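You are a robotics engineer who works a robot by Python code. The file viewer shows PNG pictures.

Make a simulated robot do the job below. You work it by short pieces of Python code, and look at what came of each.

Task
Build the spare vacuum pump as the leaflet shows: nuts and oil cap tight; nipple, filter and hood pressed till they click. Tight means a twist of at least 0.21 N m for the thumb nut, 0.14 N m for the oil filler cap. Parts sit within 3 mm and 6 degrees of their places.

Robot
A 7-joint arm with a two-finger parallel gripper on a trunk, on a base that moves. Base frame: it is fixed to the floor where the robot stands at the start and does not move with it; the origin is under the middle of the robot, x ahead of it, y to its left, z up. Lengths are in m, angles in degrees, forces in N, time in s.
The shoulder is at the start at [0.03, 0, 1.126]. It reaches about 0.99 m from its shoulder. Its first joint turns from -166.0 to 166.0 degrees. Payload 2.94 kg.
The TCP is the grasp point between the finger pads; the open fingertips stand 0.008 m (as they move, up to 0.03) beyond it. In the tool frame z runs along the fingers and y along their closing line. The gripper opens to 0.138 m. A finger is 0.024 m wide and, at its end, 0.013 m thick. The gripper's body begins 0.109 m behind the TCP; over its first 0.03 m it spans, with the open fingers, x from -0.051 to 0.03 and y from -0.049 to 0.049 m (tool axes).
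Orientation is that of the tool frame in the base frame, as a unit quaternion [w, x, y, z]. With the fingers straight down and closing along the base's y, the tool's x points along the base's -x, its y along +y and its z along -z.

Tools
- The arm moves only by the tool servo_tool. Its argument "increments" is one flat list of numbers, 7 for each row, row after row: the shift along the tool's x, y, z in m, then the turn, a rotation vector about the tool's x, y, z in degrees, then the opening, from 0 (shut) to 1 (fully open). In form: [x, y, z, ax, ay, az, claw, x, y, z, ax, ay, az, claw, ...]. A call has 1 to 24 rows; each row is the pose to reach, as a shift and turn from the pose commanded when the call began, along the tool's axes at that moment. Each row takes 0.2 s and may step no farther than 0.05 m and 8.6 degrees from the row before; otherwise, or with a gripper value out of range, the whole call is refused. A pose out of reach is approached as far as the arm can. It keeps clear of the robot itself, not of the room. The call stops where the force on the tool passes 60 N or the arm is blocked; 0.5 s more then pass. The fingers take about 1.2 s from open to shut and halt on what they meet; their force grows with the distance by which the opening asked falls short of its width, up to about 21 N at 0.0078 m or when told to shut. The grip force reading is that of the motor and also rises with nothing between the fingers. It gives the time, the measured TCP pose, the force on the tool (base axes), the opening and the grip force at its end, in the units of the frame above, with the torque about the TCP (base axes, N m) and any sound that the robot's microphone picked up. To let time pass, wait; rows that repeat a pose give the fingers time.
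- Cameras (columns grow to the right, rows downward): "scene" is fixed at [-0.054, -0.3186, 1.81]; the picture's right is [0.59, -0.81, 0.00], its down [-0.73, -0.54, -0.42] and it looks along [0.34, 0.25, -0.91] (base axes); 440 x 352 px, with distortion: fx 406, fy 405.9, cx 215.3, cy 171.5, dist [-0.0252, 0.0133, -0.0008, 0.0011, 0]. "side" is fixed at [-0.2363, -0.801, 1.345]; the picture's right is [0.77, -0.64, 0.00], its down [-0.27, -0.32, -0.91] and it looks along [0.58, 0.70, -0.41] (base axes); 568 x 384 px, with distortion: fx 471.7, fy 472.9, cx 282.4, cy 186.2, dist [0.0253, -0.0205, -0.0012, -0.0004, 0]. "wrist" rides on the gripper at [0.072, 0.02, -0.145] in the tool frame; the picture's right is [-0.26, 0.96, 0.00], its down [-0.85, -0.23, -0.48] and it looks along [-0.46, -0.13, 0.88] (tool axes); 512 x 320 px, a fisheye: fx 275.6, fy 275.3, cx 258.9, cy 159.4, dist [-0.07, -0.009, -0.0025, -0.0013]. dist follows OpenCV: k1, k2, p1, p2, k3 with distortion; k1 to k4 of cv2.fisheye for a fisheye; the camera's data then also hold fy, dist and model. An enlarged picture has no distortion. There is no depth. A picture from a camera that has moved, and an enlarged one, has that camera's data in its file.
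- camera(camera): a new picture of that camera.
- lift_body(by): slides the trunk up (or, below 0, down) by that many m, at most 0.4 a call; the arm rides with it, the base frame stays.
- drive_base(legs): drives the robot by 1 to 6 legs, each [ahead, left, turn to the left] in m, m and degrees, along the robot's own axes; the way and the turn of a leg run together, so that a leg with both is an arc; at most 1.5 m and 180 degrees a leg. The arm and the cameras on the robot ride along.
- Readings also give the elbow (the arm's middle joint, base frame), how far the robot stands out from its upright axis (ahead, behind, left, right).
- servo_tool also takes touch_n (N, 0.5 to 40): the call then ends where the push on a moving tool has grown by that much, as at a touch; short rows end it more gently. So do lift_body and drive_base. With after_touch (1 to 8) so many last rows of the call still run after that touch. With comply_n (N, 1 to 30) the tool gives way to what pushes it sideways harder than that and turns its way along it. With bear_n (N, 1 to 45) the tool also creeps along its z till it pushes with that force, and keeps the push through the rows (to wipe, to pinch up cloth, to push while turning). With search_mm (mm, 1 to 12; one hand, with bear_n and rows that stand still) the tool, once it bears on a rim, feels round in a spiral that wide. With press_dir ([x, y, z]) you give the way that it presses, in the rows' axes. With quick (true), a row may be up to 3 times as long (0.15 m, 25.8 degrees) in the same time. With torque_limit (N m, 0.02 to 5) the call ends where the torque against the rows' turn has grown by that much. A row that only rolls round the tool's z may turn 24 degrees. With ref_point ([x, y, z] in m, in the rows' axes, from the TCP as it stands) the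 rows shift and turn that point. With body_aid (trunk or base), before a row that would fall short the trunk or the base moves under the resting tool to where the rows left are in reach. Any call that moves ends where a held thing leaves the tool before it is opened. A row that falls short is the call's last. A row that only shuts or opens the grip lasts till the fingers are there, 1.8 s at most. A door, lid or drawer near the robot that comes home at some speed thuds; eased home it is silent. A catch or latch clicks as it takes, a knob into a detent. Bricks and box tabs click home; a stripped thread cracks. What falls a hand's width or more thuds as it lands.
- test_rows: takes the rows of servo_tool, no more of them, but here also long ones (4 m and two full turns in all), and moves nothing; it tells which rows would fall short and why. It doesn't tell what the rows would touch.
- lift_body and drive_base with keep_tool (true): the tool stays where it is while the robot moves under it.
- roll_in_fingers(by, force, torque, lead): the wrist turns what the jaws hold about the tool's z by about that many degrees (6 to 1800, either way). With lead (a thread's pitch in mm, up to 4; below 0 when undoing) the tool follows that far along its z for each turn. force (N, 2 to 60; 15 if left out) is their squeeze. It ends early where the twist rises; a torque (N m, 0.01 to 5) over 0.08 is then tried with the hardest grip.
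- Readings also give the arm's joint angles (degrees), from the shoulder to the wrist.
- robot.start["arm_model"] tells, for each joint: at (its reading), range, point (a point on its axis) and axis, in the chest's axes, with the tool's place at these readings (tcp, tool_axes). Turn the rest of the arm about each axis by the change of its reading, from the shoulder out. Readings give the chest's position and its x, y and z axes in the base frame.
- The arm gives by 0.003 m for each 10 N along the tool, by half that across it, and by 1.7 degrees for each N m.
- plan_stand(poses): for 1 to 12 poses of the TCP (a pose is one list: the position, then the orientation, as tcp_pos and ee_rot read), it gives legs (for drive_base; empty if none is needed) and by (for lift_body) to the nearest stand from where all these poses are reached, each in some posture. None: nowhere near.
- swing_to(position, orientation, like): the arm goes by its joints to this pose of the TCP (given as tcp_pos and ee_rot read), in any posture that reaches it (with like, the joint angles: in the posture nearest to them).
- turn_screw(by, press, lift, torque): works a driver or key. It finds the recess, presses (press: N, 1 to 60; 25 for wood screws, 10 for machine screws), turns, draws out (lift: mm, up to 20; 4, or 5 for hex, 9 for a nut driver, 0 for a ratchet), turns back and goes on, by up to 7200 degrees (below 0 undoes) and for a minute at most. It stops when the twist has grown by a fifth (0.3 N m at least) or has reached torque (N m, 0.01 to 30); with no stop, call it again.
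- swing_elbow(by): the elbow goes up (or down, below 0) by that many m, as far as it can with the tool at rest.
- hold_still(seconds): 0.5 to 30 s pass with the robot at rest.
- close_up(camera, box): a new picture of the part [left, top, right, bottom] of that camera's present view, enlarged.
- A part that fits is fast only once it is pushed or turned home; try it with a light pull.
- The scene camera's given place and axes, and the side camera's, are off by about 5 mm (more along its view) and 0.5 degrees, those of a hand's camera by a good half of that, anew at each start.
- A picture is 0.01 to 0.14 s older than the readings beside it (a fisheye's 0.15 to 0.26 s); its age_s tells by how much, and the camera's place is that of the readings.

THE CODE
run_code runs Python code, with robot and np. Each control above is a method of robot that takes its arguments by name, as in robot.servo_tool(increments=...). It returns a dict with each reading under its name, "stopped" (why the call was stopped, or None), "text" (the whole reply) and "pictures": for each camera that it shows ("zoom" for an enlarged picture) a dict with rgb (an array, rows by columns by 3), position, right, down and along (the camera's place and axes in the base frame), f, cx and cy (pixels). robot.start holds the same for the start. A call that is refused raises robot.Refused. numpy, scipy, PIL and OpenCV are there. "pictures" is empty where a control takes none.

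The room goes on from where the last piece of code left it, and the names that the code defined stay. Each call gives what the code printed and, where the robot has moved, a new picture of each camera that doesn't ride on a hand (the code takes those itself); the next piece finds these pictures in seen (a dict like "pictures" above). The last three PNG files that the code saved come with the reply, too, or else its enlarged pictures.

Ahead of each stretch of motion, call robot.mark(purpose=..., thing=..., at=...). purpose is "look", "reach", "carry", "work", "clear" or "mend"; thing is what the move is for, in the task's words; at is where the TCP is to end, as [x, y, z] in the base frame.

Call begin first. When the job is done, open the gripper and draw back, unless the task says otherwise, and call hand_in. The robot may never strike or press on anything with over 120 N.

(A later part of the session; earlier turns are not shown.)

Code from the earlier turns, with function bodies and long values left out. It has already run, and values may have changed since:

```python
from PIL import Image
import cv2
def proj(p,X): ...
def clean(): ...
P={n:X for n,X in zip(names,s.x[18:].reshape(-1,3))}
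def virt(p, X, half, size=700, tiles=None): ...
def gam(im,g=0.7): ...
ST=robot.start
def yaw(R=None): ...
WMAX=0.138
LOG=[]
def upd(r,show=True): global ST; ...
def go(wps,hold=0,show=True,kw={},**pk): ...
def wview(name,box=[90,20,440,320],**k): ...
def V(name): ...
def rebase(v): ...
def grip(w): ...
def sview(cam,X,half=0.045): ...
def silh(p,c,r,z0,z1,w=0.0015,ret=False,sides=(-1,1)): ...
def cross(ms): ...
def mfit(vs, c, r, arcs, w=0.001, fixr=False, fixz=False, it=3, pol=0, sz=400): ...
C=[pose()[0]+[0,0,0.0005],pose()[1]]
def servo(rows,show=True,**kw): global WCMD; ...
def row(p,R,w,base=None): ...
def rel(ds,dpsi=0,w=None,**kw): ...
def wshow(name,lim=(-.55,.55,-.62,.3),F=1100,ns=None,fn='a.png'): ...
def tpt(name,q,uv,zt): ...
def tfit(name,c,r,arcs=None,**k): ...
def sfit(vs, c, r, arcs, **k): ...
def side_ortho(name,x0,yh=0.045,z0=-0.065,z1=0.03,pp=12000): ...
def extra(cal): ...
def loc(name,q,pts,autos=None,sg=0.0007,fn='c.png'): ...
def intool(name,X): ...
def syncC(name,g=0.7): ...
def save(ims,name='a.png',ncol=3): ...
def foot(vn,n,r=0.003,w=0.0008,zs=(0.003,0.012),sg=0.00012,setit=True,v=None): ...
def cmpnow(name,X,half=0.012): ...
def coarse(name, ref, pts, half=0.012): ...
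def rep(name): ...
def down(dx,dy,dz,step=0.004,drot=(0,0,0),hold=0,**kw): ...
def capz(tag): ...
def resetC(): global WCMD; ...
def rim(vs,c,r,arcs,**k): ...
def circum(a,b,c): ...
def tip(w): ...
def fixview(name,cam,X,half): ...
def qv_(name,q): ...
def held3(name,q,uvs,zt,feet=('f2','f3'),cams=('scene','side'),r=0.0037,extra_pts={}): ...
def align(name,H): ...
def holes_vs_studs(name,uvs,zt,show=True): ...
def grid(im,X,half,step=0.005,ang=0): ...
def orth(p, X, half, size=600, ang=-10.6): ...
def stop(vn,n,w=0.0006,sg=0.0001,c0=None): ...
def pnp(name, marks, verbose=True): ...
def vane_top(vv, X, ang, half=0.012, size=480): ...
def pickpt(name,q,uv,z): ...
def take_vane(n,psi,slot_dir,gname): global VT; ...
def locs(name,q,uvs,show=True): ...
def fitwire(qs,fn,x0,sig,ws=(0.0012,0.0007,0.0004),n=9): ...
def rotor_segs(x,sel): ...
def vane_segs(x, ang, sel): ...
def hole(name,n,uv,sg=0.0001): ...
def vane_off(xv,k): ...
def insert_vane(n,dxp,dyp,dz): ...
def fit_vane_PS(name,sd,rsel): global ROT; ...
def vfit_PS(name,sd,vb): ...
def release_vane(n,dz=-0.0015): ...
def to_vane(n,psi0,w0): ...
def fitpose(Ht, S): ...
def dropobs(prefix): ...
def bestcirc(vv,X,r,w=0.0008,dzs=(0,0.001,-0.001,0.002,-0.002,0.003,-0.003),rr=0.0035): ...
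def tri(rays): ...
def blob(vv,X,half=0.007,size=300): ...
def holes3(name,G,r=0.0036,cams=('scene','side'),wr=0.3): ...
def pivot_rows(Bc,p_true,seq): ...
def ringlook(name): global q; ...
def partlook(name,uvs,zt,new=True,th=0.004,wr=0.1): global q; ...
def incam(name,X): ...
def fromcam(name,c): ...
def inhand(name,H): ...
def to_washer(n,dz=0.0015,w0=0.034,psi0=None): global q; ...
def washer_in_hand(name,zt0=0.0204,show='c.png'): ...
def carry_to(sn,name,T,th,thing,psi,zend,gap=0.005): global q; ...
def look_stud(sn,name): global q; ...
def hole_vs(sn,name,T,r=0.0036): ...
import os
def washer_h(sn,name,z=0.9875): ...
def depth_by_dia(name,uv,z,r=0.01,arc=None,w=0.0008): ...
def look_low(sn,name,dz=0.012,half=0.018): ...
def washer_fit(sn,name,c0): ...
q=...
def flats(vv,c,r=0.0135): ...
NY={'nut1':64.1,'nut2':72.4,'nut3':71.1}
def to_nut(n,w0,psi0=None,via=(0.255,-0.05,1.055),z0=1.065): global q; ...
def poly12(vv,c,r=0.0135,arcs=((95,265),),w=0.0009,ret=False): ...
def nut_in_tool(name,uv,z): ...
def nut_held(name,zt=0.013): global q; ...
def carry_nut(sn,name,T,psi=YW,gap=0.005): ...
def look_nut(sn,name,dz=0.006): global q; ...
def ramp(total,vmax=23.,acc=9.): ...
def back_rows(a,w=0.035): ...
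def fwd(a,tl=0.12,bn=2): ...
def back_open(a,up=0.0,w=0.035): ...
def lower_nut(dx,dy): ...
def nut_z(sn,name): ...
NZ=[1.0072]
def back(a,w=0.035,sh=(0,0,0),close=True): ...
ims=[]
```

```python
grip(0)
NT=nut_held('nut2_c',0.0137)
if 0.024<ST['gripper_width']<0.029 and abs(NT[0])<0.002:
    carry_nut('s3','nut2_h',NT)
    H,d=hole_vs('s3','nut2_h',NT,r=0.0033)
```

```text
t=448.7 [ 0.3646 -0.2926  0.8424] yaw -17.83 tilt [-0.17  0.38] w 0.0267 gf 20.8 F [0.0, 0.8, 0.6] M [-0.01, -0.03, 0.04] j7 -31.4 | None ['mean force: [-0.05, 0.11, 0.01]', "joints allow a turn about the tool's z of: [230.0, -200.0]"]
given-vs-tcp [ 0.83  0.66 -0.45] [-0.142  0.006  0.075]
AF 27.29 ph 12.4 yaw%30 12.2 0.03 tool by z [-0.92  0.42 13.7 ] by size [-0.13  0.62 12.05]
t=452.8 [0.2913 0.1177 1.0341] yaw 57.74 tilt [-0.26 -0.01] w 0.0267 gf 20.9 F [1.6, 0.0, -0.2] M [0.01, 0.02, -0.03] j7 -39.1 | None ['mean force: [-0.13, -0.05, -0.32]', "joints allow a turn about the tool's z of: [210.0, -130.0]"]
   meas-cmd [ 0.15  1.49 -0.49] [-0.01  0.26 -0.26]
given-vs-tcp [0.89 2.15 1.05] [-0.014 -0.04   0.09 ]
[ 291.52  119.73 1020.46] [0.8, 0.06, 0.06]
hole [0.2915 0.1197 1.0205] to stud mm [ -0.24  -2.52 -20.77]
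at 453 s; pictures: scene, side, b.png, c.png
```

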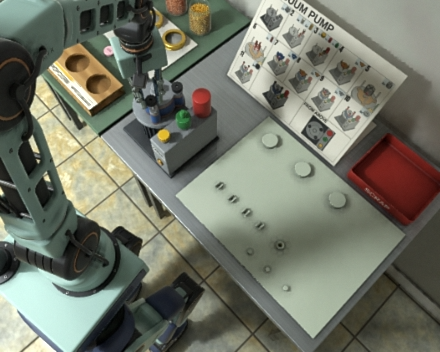

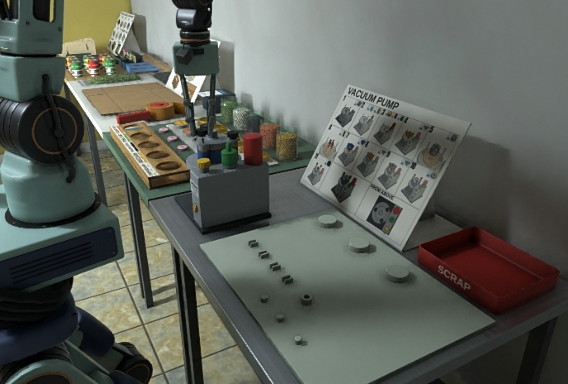

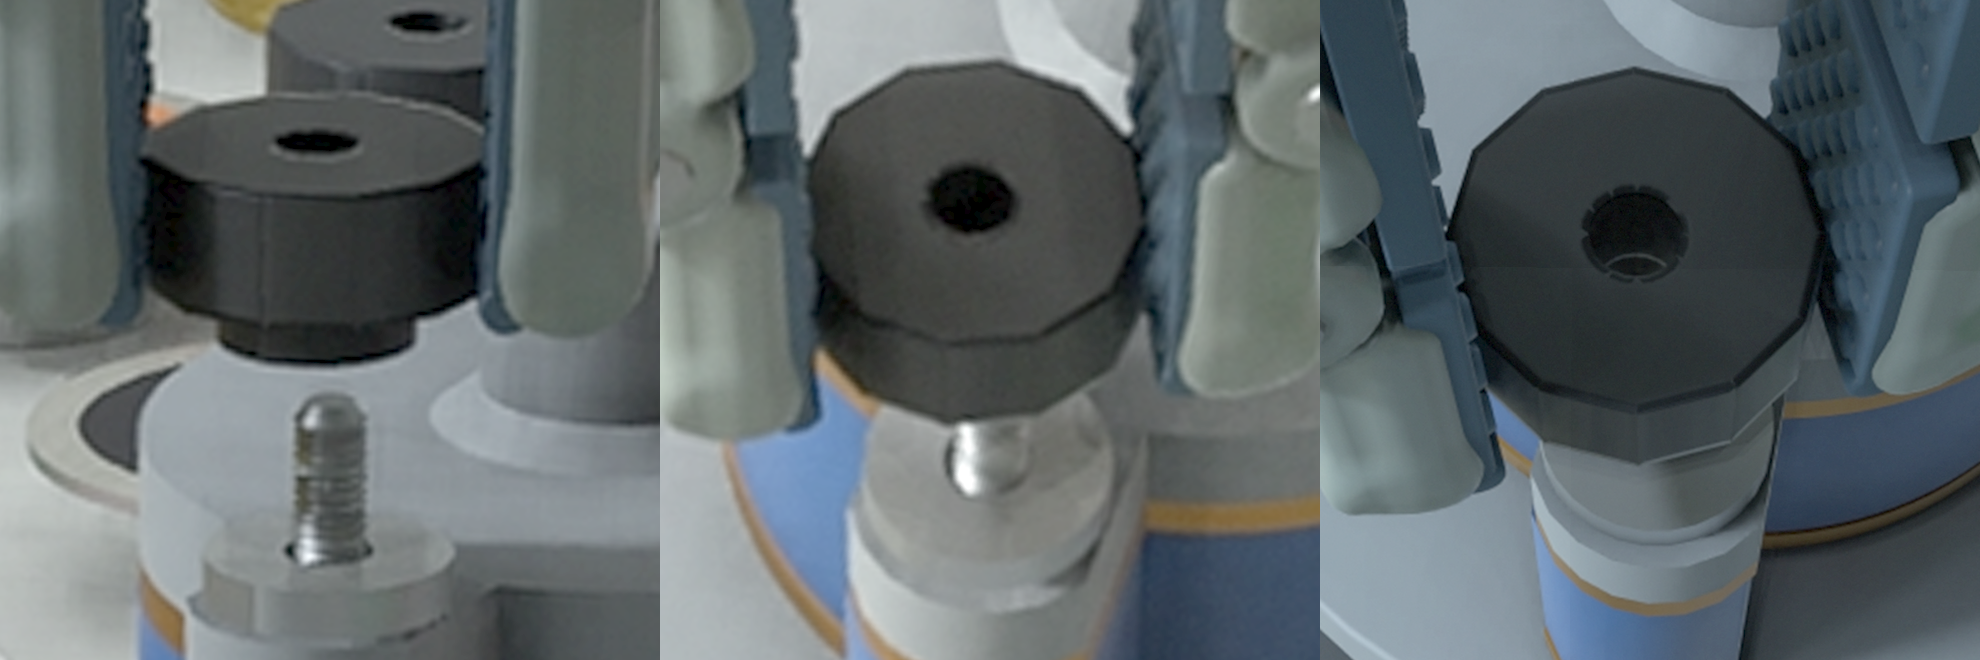

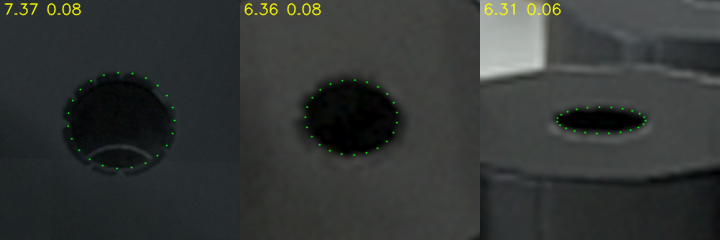

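```python
r=lower_nut(-0.0002,-0.0023)
look_nut('s3','nut2_t'); H,d=hole_vs('s3','nut2_t',NT,r=0.0033)
```

```text
t=454.7 [0.2913 0.1158 1.0204] yaw 57.49 tilt [-0.15 -0.21] w 0.0266 gf 20.7 F [0.1, 0.4, 0.2] M [0.03, 0.0, -0.05] j7 -39.3 | stopped in row 7: the force on the tool changed by as much as was asked; the commanded pose now lies on the row's line, as far along as the tool got ["joints allow a turn about the tool's z of: [210.0, -130.0]", "stopped in row 7: the force on the tool changed by as much as was asked; the commanded pose now lies on the row's line, as far along as the tool got"]
given-vs-tcp [0.89 0.39 0.98] [0.107 0.107 0.303]
[ 291.38  117.41 1007.15] [0.33, 0.02, 0.02]
hole [0.2914 0.1174 1.0072] to stud mm [-0.11 -0.21 -7.46]
at 455 s; pictures: scene, side, b.png, c.png
```

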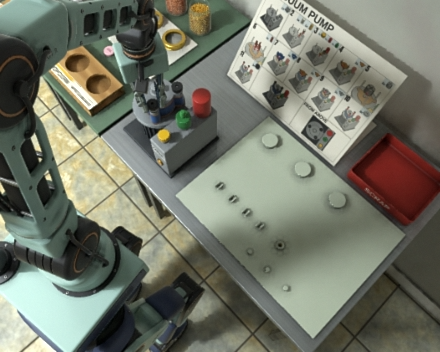

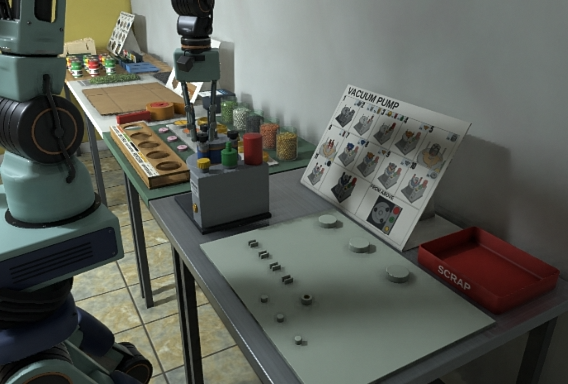

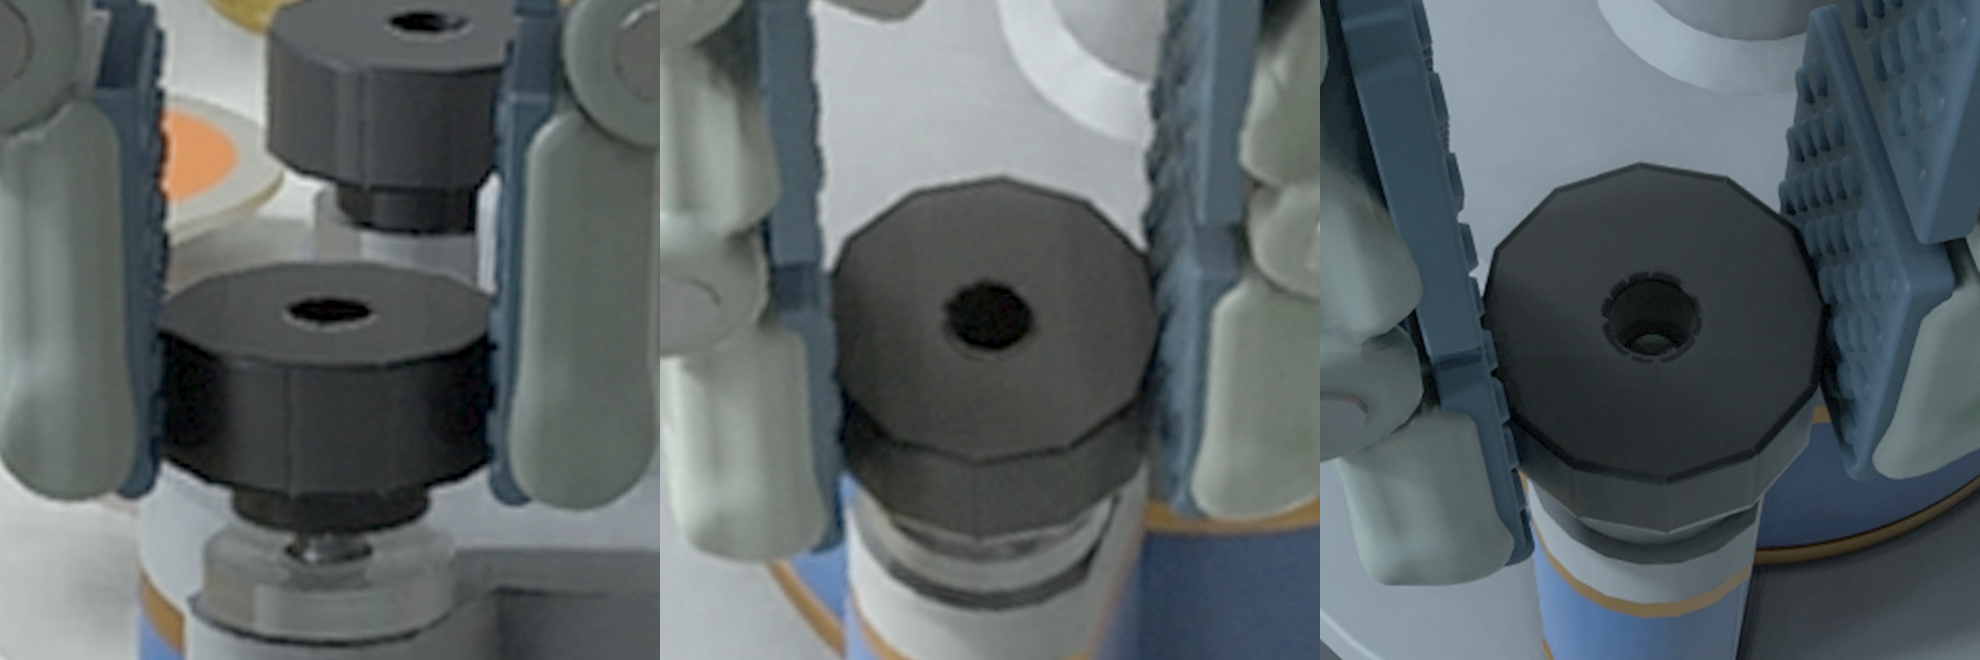

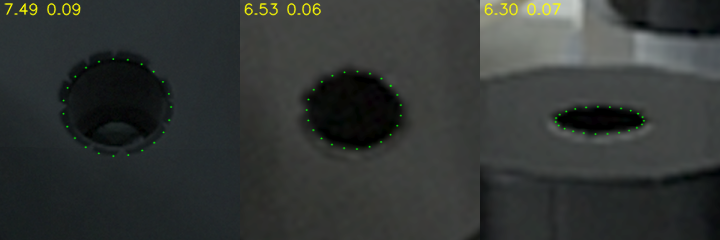

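```python
robot.mark(purpose='work',thing='thumb nut',at=[0.291,0.117,1.016])
NZ=[1.0072]
rows=[[0,0,0,0,0,a,0] for a in ramp(195,acc=8.)]
print(robot.test_rows(increments=[float(x) for rw in rows for x in rw])['text'])
try:
    r=servo(rows,bear_n=3,torque_limit=0.15,ref_point=[-0.0008,0,0])
except robot.Refused as e:
    print('refused',e)
NZ[0]-=0.0005; z,im=nut_z('s3','tmp')
look_nut('s3','nut2_r1')
print(robot.test_rows(increments=[float(x) for rw in back_rows(315) for x in rw])['text'])
```

```text
every row is in reach
t=457.4 [0.2921 0.118  1.0198] yaw -137.29 tilt [-0.04  0.11] w 0.0259 gf 20.4 F [0.4, 0.7, 1.8] M [-0.01, 0.05, 0.04] j7 152.8 | None ["joints allow a turn about the tool's z of: [20.0, -330.0]"]
nut top 1.0067 dia 6.27 0.07
given-vs-tcp [-0.16  0.38  0.08] [0.025 0.016 0.259]
every row is in reach
at 457 s; pictures: scene, side, b.png
```

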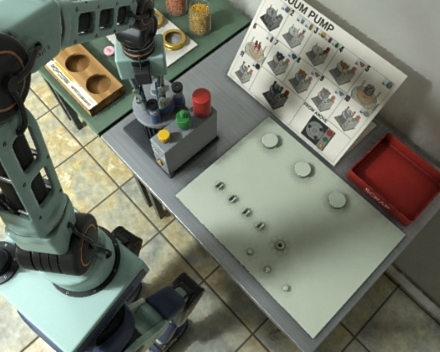

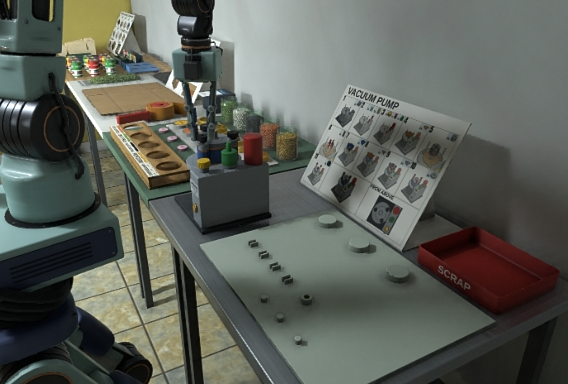

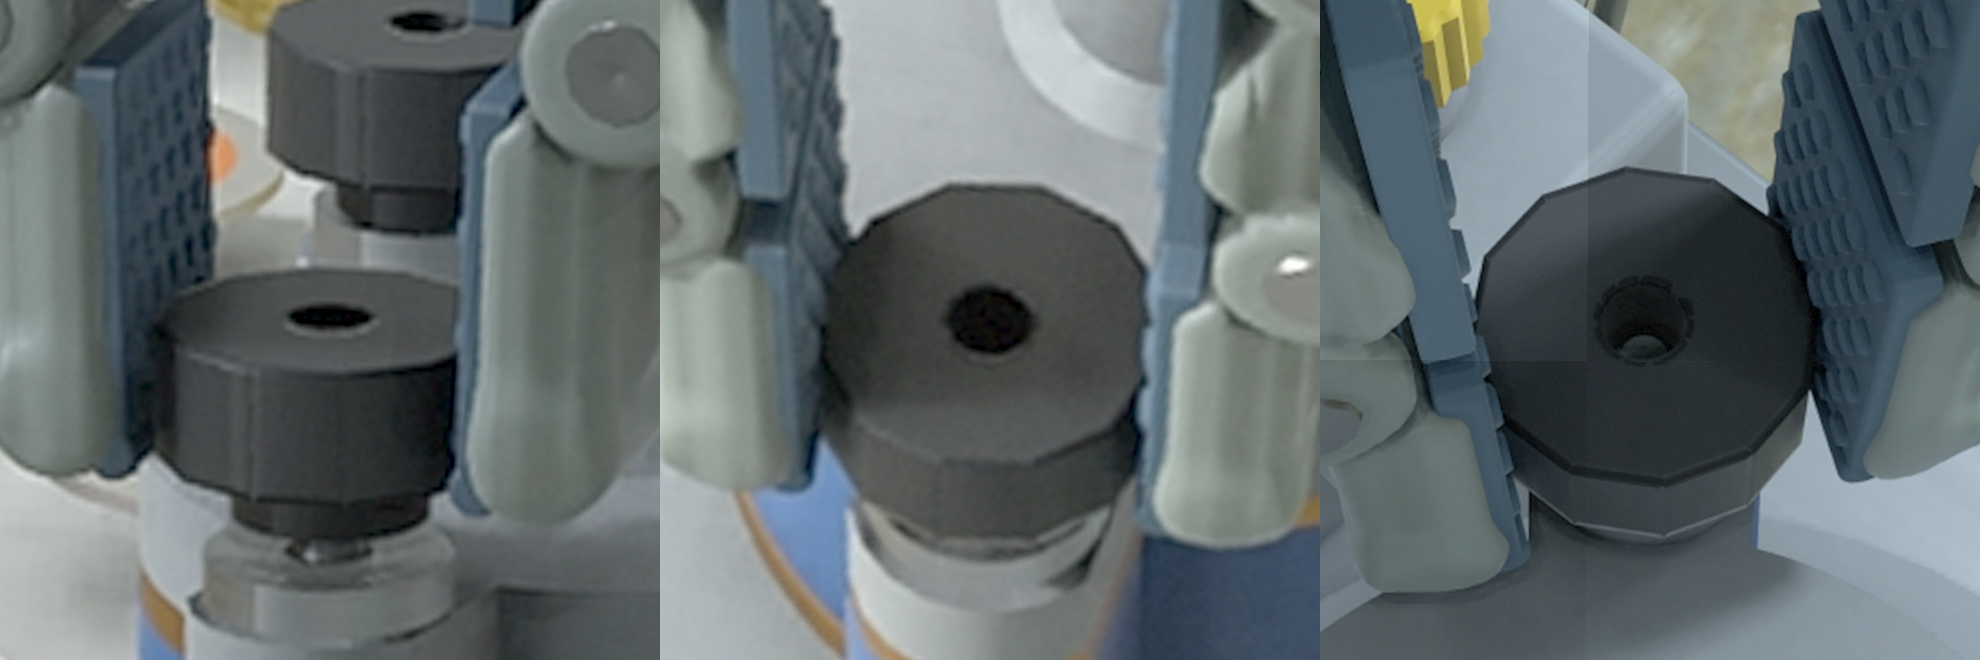

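```python
ims=[]; sh0=C[1]@np.array([-0.0008,0,0])
for k in range(3):
    r=back(315,sh=(sh0[0],sh0[1],0.0007) if k==0 else (0,0,0.0007))
    if r['stopped']: break
    r=fwd(315); NZ[0]-=0.0009; z,im=nut_z('s3','tmp'); ims.append(im)
    if r['stopped'] or z<1.0045 or np.linalg.norm(r['wrist_force'][:2])>9: break
save(ims,'a.png',4)
```

```text
t=462.2 [0.2913 0.1173 1.0193] yaw 177.94 tilt [0.   0.11] w 0.0259 gf 21.3 F [0.0, 1.3, 0.1] M [0.02, 0.01, 0.01] j7 -157.5 | None ['mean force: [-0.21, 0.61, 0.0]', "joints allow a turn about the tool's z of: [330.0, -10.0]"]
t=466.1 [0.2918 0.1178 1.0181] yaw -137.29 tilt [-0.17 -0.19] w 0.0259 gf 20.7 F [-0.8, 2.6, 1.9] M [0.2, 0.19, 0.04] j7 153.3 | None ["joints allow a turn about the tool's z of: [20.0, -330.0]"]
nut top 1.0059 dia 6.45 0.07
t=471.4 [0.291  0.1164 1.0189] yaw 177.82 tilt [-0.11  0.  ] w 0.0259 gf 20.9 F [0.3, 0.8, 0.2] M [0.06, -0.01, 0.0] j7 -156.8 | None ['mean force: [-0.12, 0.26, 0.01]', "joints allow a turn about the tool's z of: [330.0, -20.0]"]
t=475.3 [0.2929 0.1167 1.0186] yaw -137.18 tilt [0.02 0.26] w 0.0259 gf 20.8 F [0.3, 4.3, 0.2] M [0.0, 0.09, 0.05] j7 153.4 | None ["joints allow a turn about the tool's z of: [20.0, -330.0]"]
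nut top 1.0050 dia 6.37 0.07
t=480.2 [0.2926 0.1163 1.0187] yaw 177.59 tilt [0.12 0.23] w 0.0259 gf 21.2 F [-0.3, 2.4, 0.1] M [0.11, 0.0, 0.03] j7 -156.7 | None ['mean force: [0.07, 1.07, 0.07]', "joints allow a turn about the tool's z of: [330.0, -20.0]"]
t=484.1 [0.2927 0.1172 1.0173] yaw -137.44 tilt [-0.19  0.17] w 0.0259 gf 21.2 F [-0.8, 4.2, 0.4] M [0.02, -0.01, 0.01] j7 153.8 | None ["joints allow a turn about the tool's z of: [20.0, -330.0]"]
nut top 1.0042 dia 6.37 0.09
at 484 s; pictures: scene, side, a.png
```

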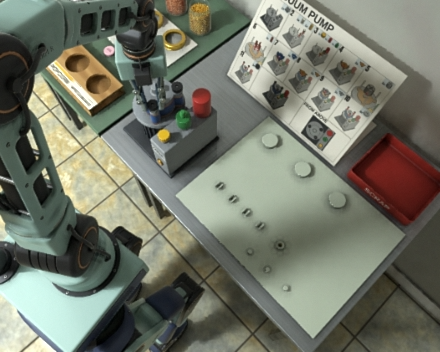

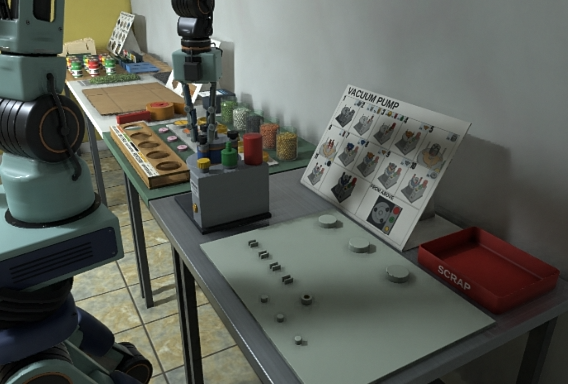

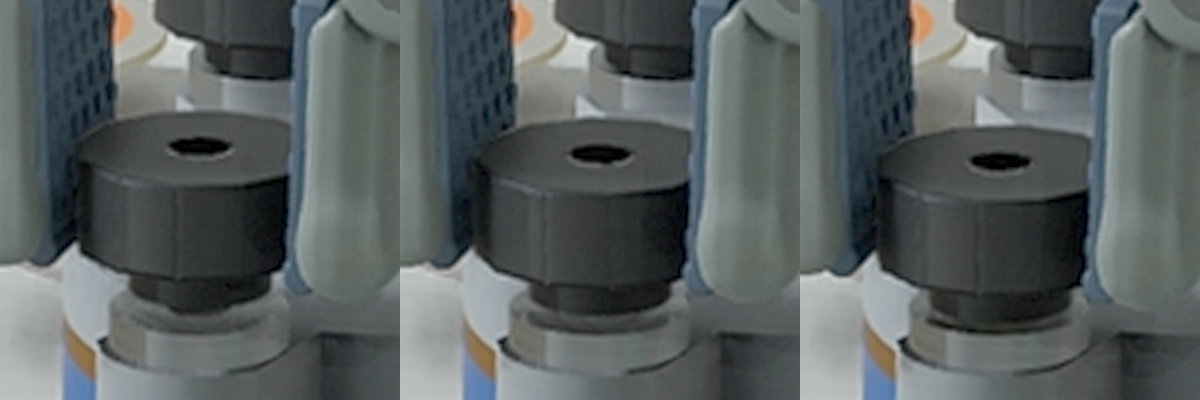

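```python
r=back(270,sh=(0,0.0004,0.0003),close=False)
r=upd(robot.roll_in_fingers(by=600,force=15,torque=0.3,lead=1.0)); resetC()
NZ[0]=1.0033; nut_z('s3','tmp')
look_nut('s3','nut2_f')
```

```text
t=487.8 [0.2902 0.116  1.0184] yaw 132.97 tilt [ 0.16 -0.2 ] w 0.0353 gf 0.0 F [-0.4, 0.5, -0.5] M [-0.04, -0.01, 0.02] j7 -111.8 | None ["joints allow a turn about the tool's z of: [290.0, -60.0]"]
t=512.0 [0.2921 0.1167 1.0164] yaw 14.36 tilt [0. 0.] w 0.0404 gf 0.1 F [0.1, 0.2, 0.5] M [-0.02, 0.01, -0.01] j7 5.0 | the twist at the wrist rose to the torque asked for ['mean force: [-0.02, -0.14, 0.0]', 'fingers rolled: 338.0', 'strokes: 4', 'stopped: the twist at the wrist rose to the torque asked for']
nut top 1.0032 dia 5.54 0.09
given-vs-tcp [0.15 1.35 0.2 ] [-0.132 -0.04   0.085]
at 512 s; pictures: scene, side, b.png
```

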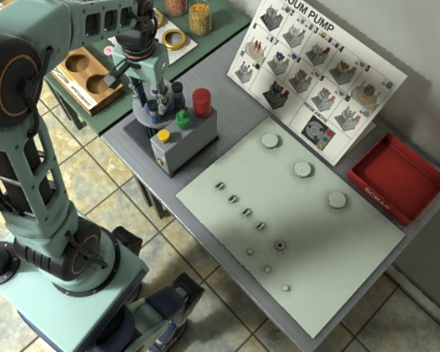

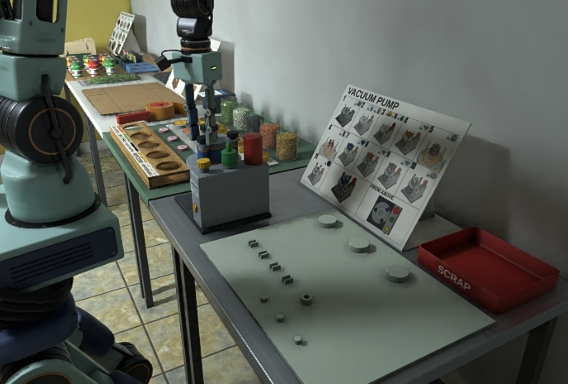

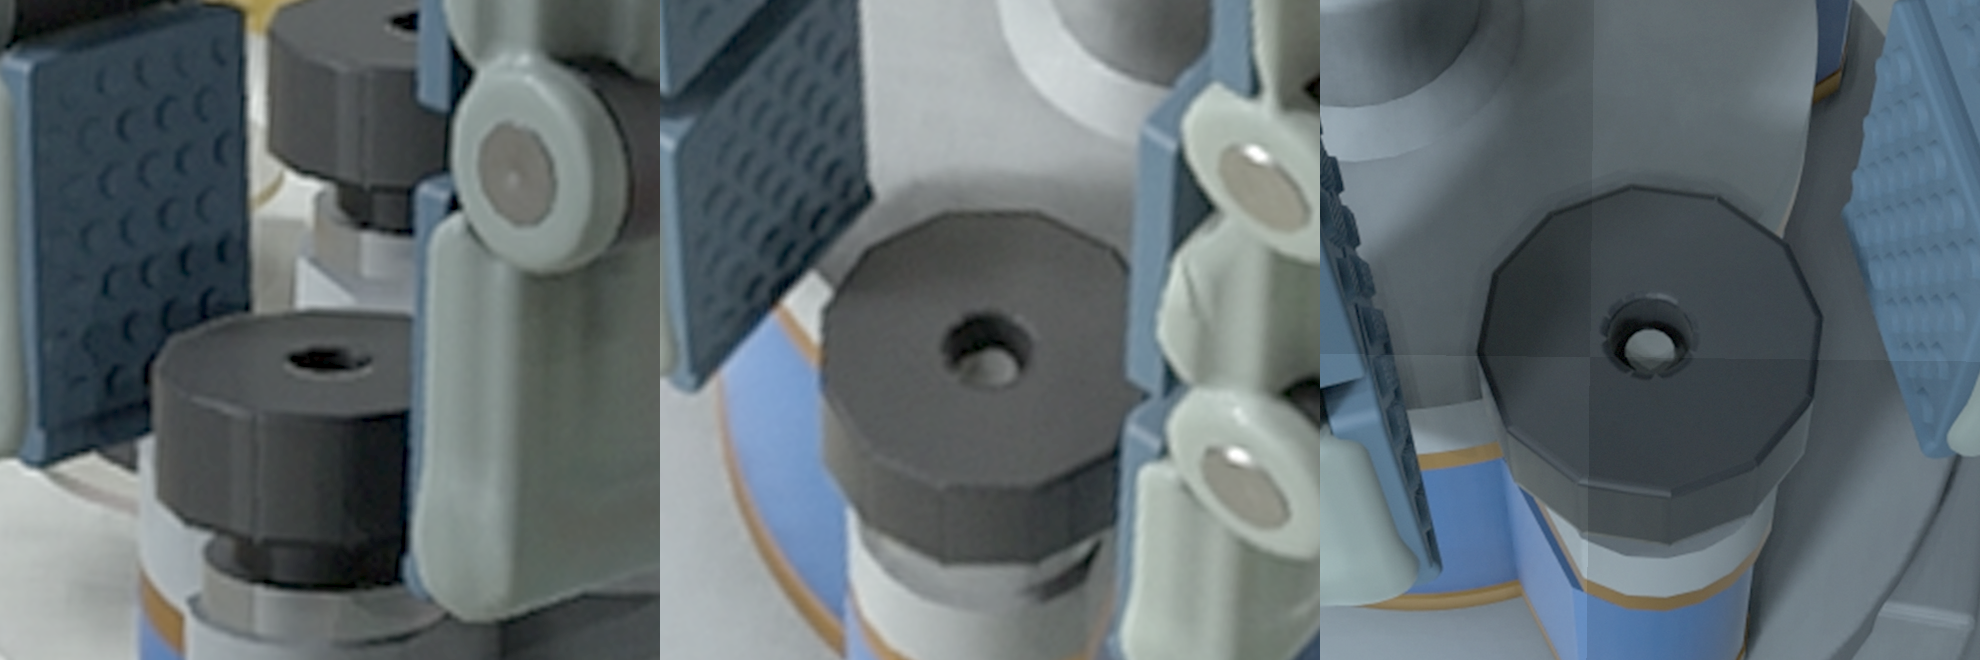

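```python
p=C[0].copy()
robot.mark(purpose='clear',thing='thumb nut',at=[0.29,0.117,1.19])
go([([p[0],p[1],1.07],yaw(),0.0404),([0.29,0.117,1.19],yaw(),0.138)],rad=0.02,hold=2)
for L in LOG:
    ex=[l for l in L['text'].split('\n') if any(k in l.lower() for k in ('sound','crack','thud','click','heard','microph','left the tool'))]
    if ex: print(L['clock'],ex)
X=np.array([0.325,0.105,0.965])
sc=sview('scene',X,0.115); sd=sview('side',X,0.115)
save([gam(virt(sd,X,0.11,980)['rgb']),gam(virt(sc,X,0.11,980)['rgb'])],'b.png',2)
v=wview('end',[130,20,400,260]); rebase(v); q=wshow('end',(-.5,.5,-.55,.3),ns=['s1','s2','s3','oil','inlet','exh'])
for sn in ('s1','s2','s3'): NZ=[1.0033]; nut_z(sn,'tmp')
```

```text
t=514.1 [0.2891 0.1183 1.1894] yaw 14.25 tilt [ 0.26 -0.2 ] w 0.138 gf 0.0 F [0.3, -0.5, 0.0] M [0.02, -0.01, 0.02] j7 4.1 | None ['mean force: [-0.23, 0.3, -0.11]', "joints allow a turn about the tool's z of: [160.0, -170.0]"]
   meas-cmd [-0.9  1.3 -0.6] [-0.2  -0.26 -0.11]
14.1 ['heard: snap']
122.1 ['heard: snap']
133.8 ['heard: snap']
given-vs-tcp [0.9  0.2  0.34] [-0.034 -0.042  0.104]
nut top 1.0032 dia 6.33 0.1
nut top 1.0032 dia 6.34 0.09
nut top 1.0032 dia 6.31 0.08
at 514 s; pictures: scene, side, b.png, a.png
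```

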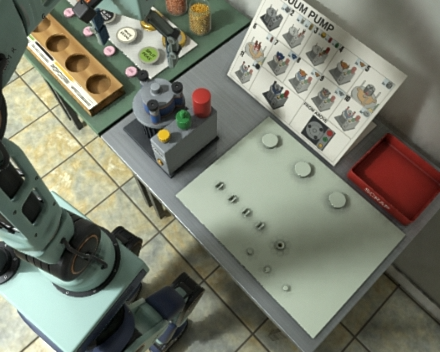

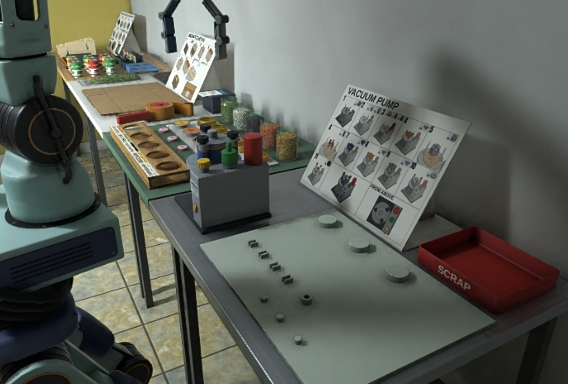

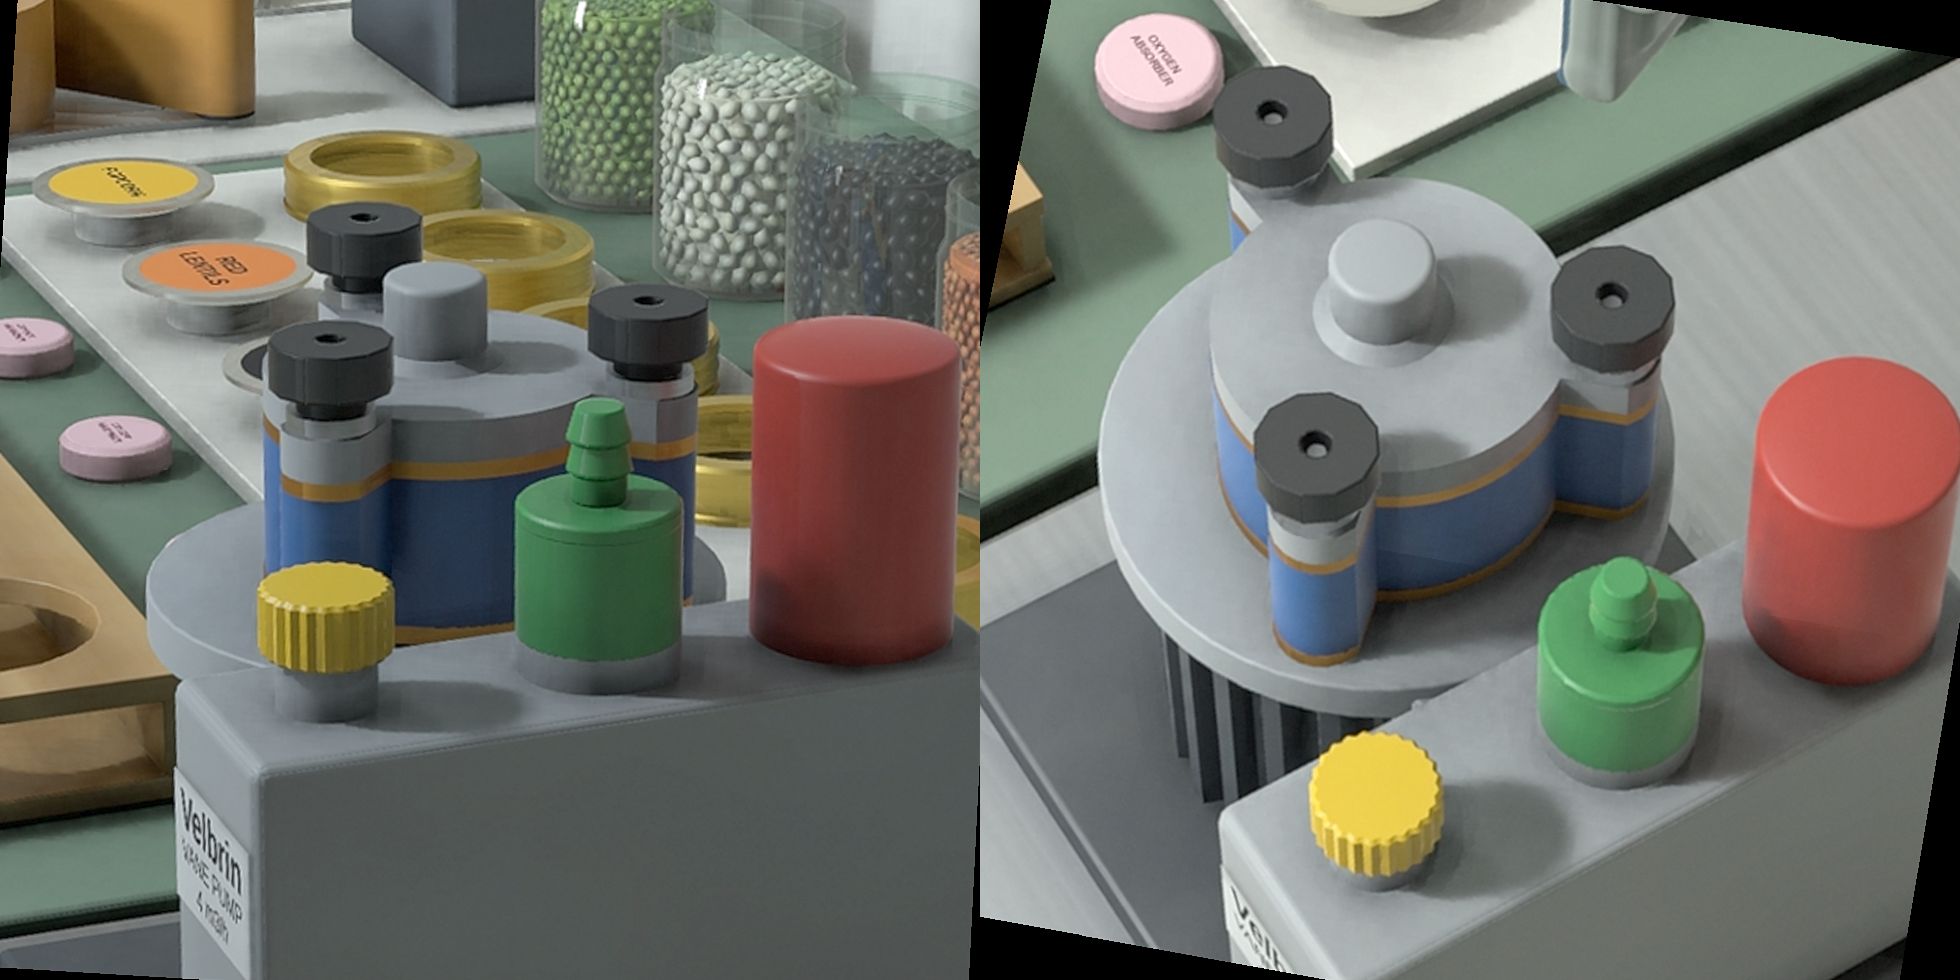

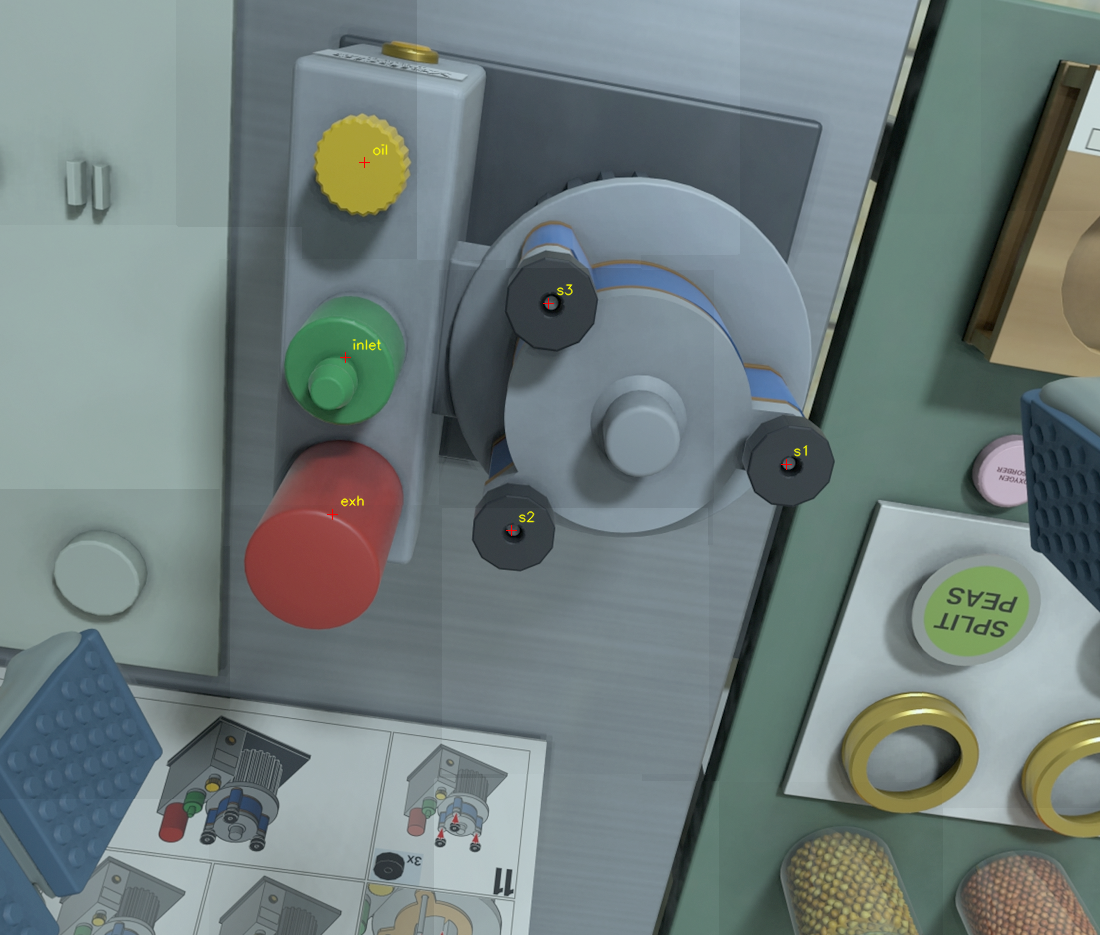

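```python
ims=[]
for cam in ('scene','side'):
    a=robot.start['pictures'][cam]['rgb']; b=robot.camera(camera=cam)['pictures'][cam]['rgb']
    ims.append(np.hstack([cv2.resize(x,(960,int(960*x.shape[0]/x.shape[1])),interpolation=cv2.INTER_CUBIC) for x in (a,b)]))
clean(); Image.fromarray(np.vstack(ims)).save('a.png')
print(max(np.linalg.norm(L['wrist_force']) for L in LOG if 'wrist_force' in L))
```

```text
10.044899203078147
at 514 s; pictures: a.png
```

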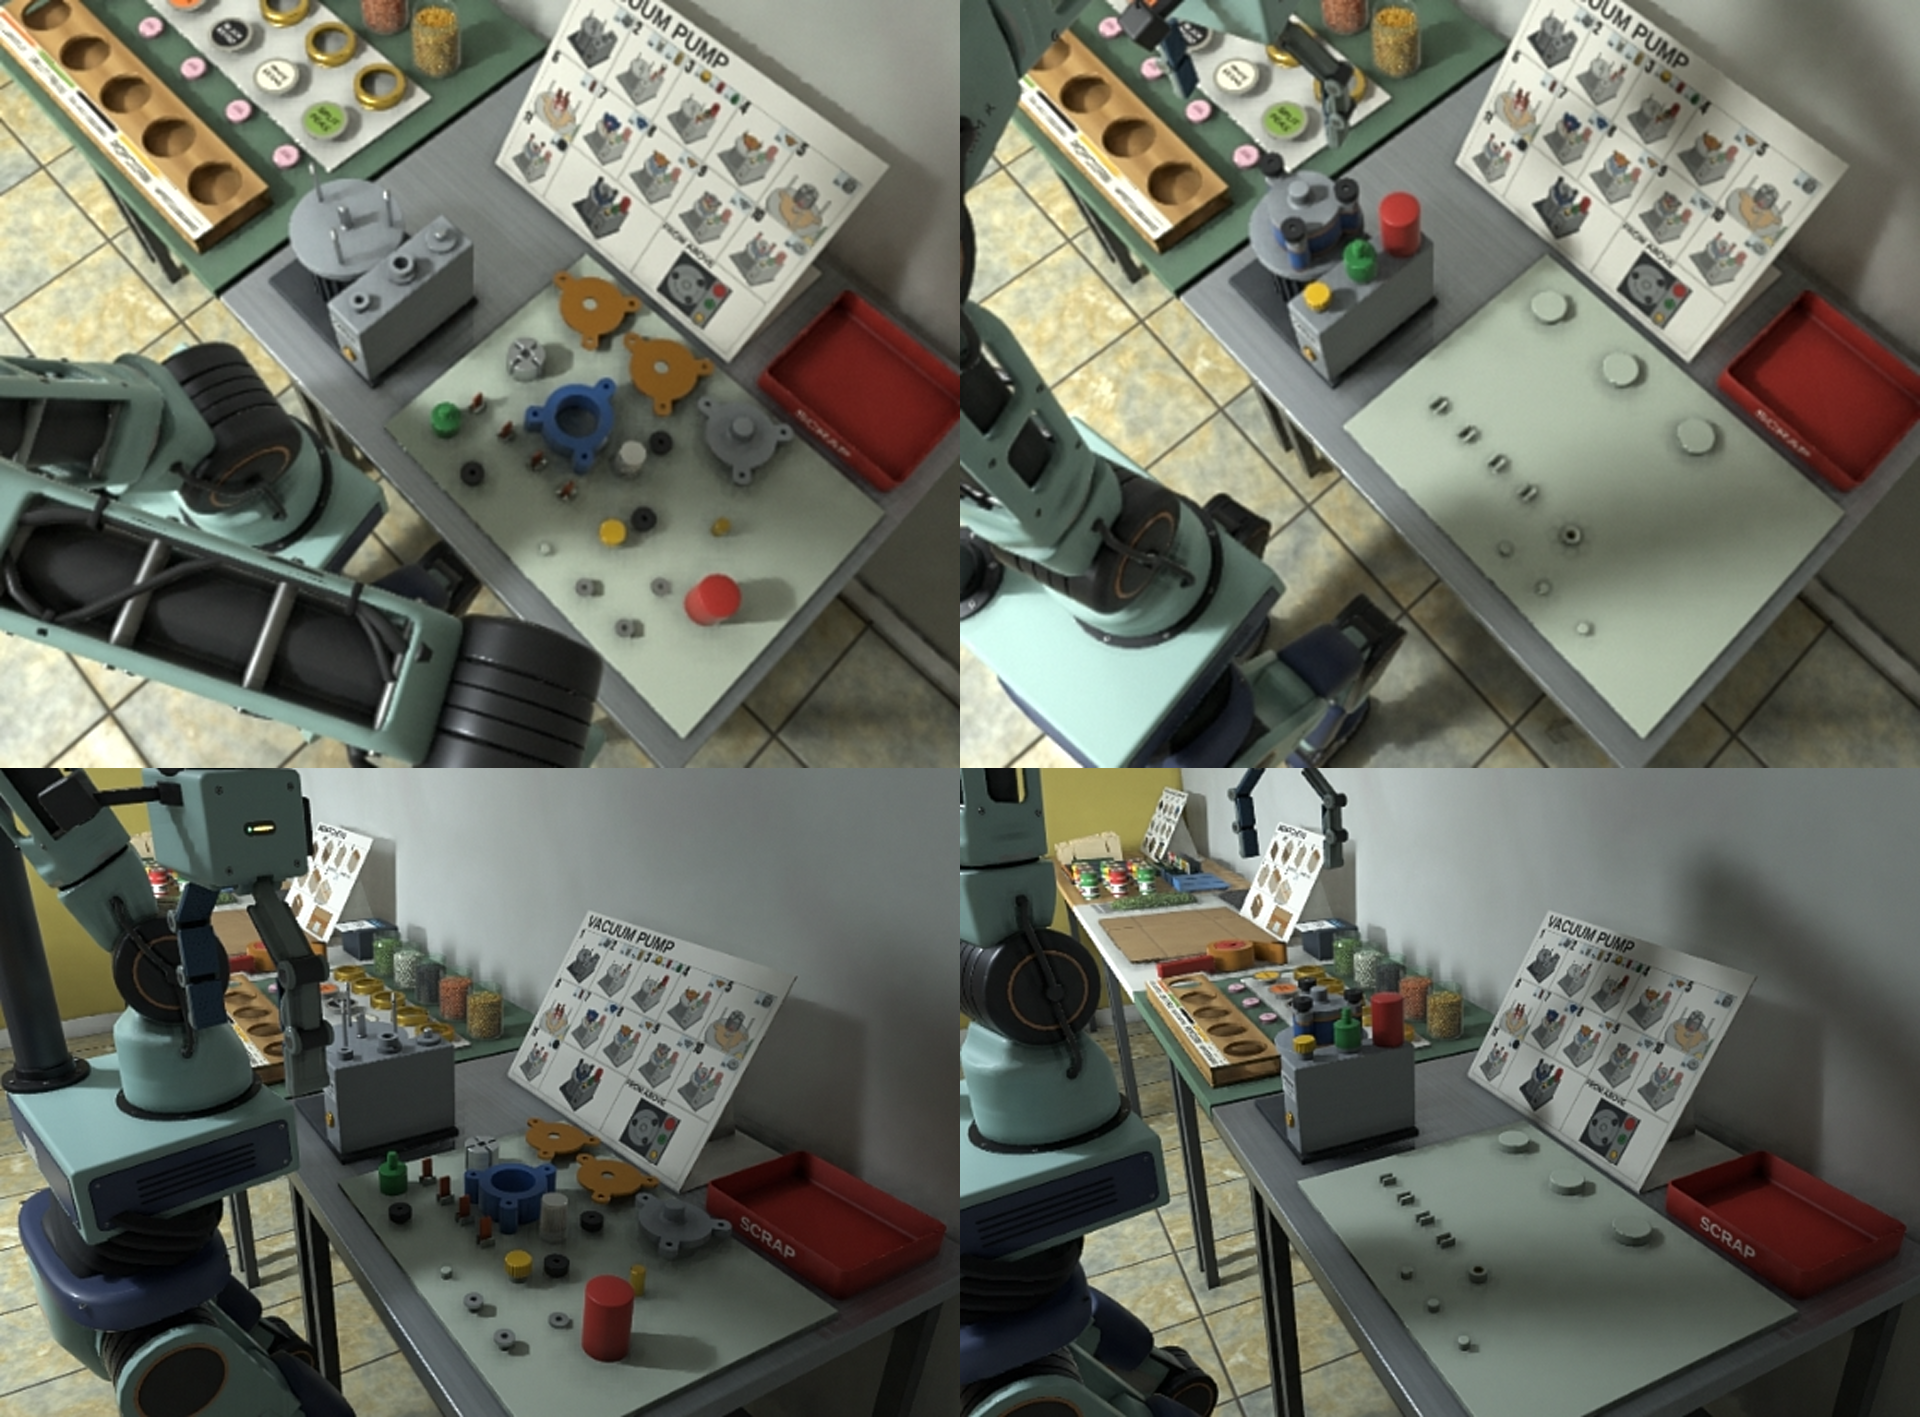

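Request:
hand_in()

```text
Handed in.
```

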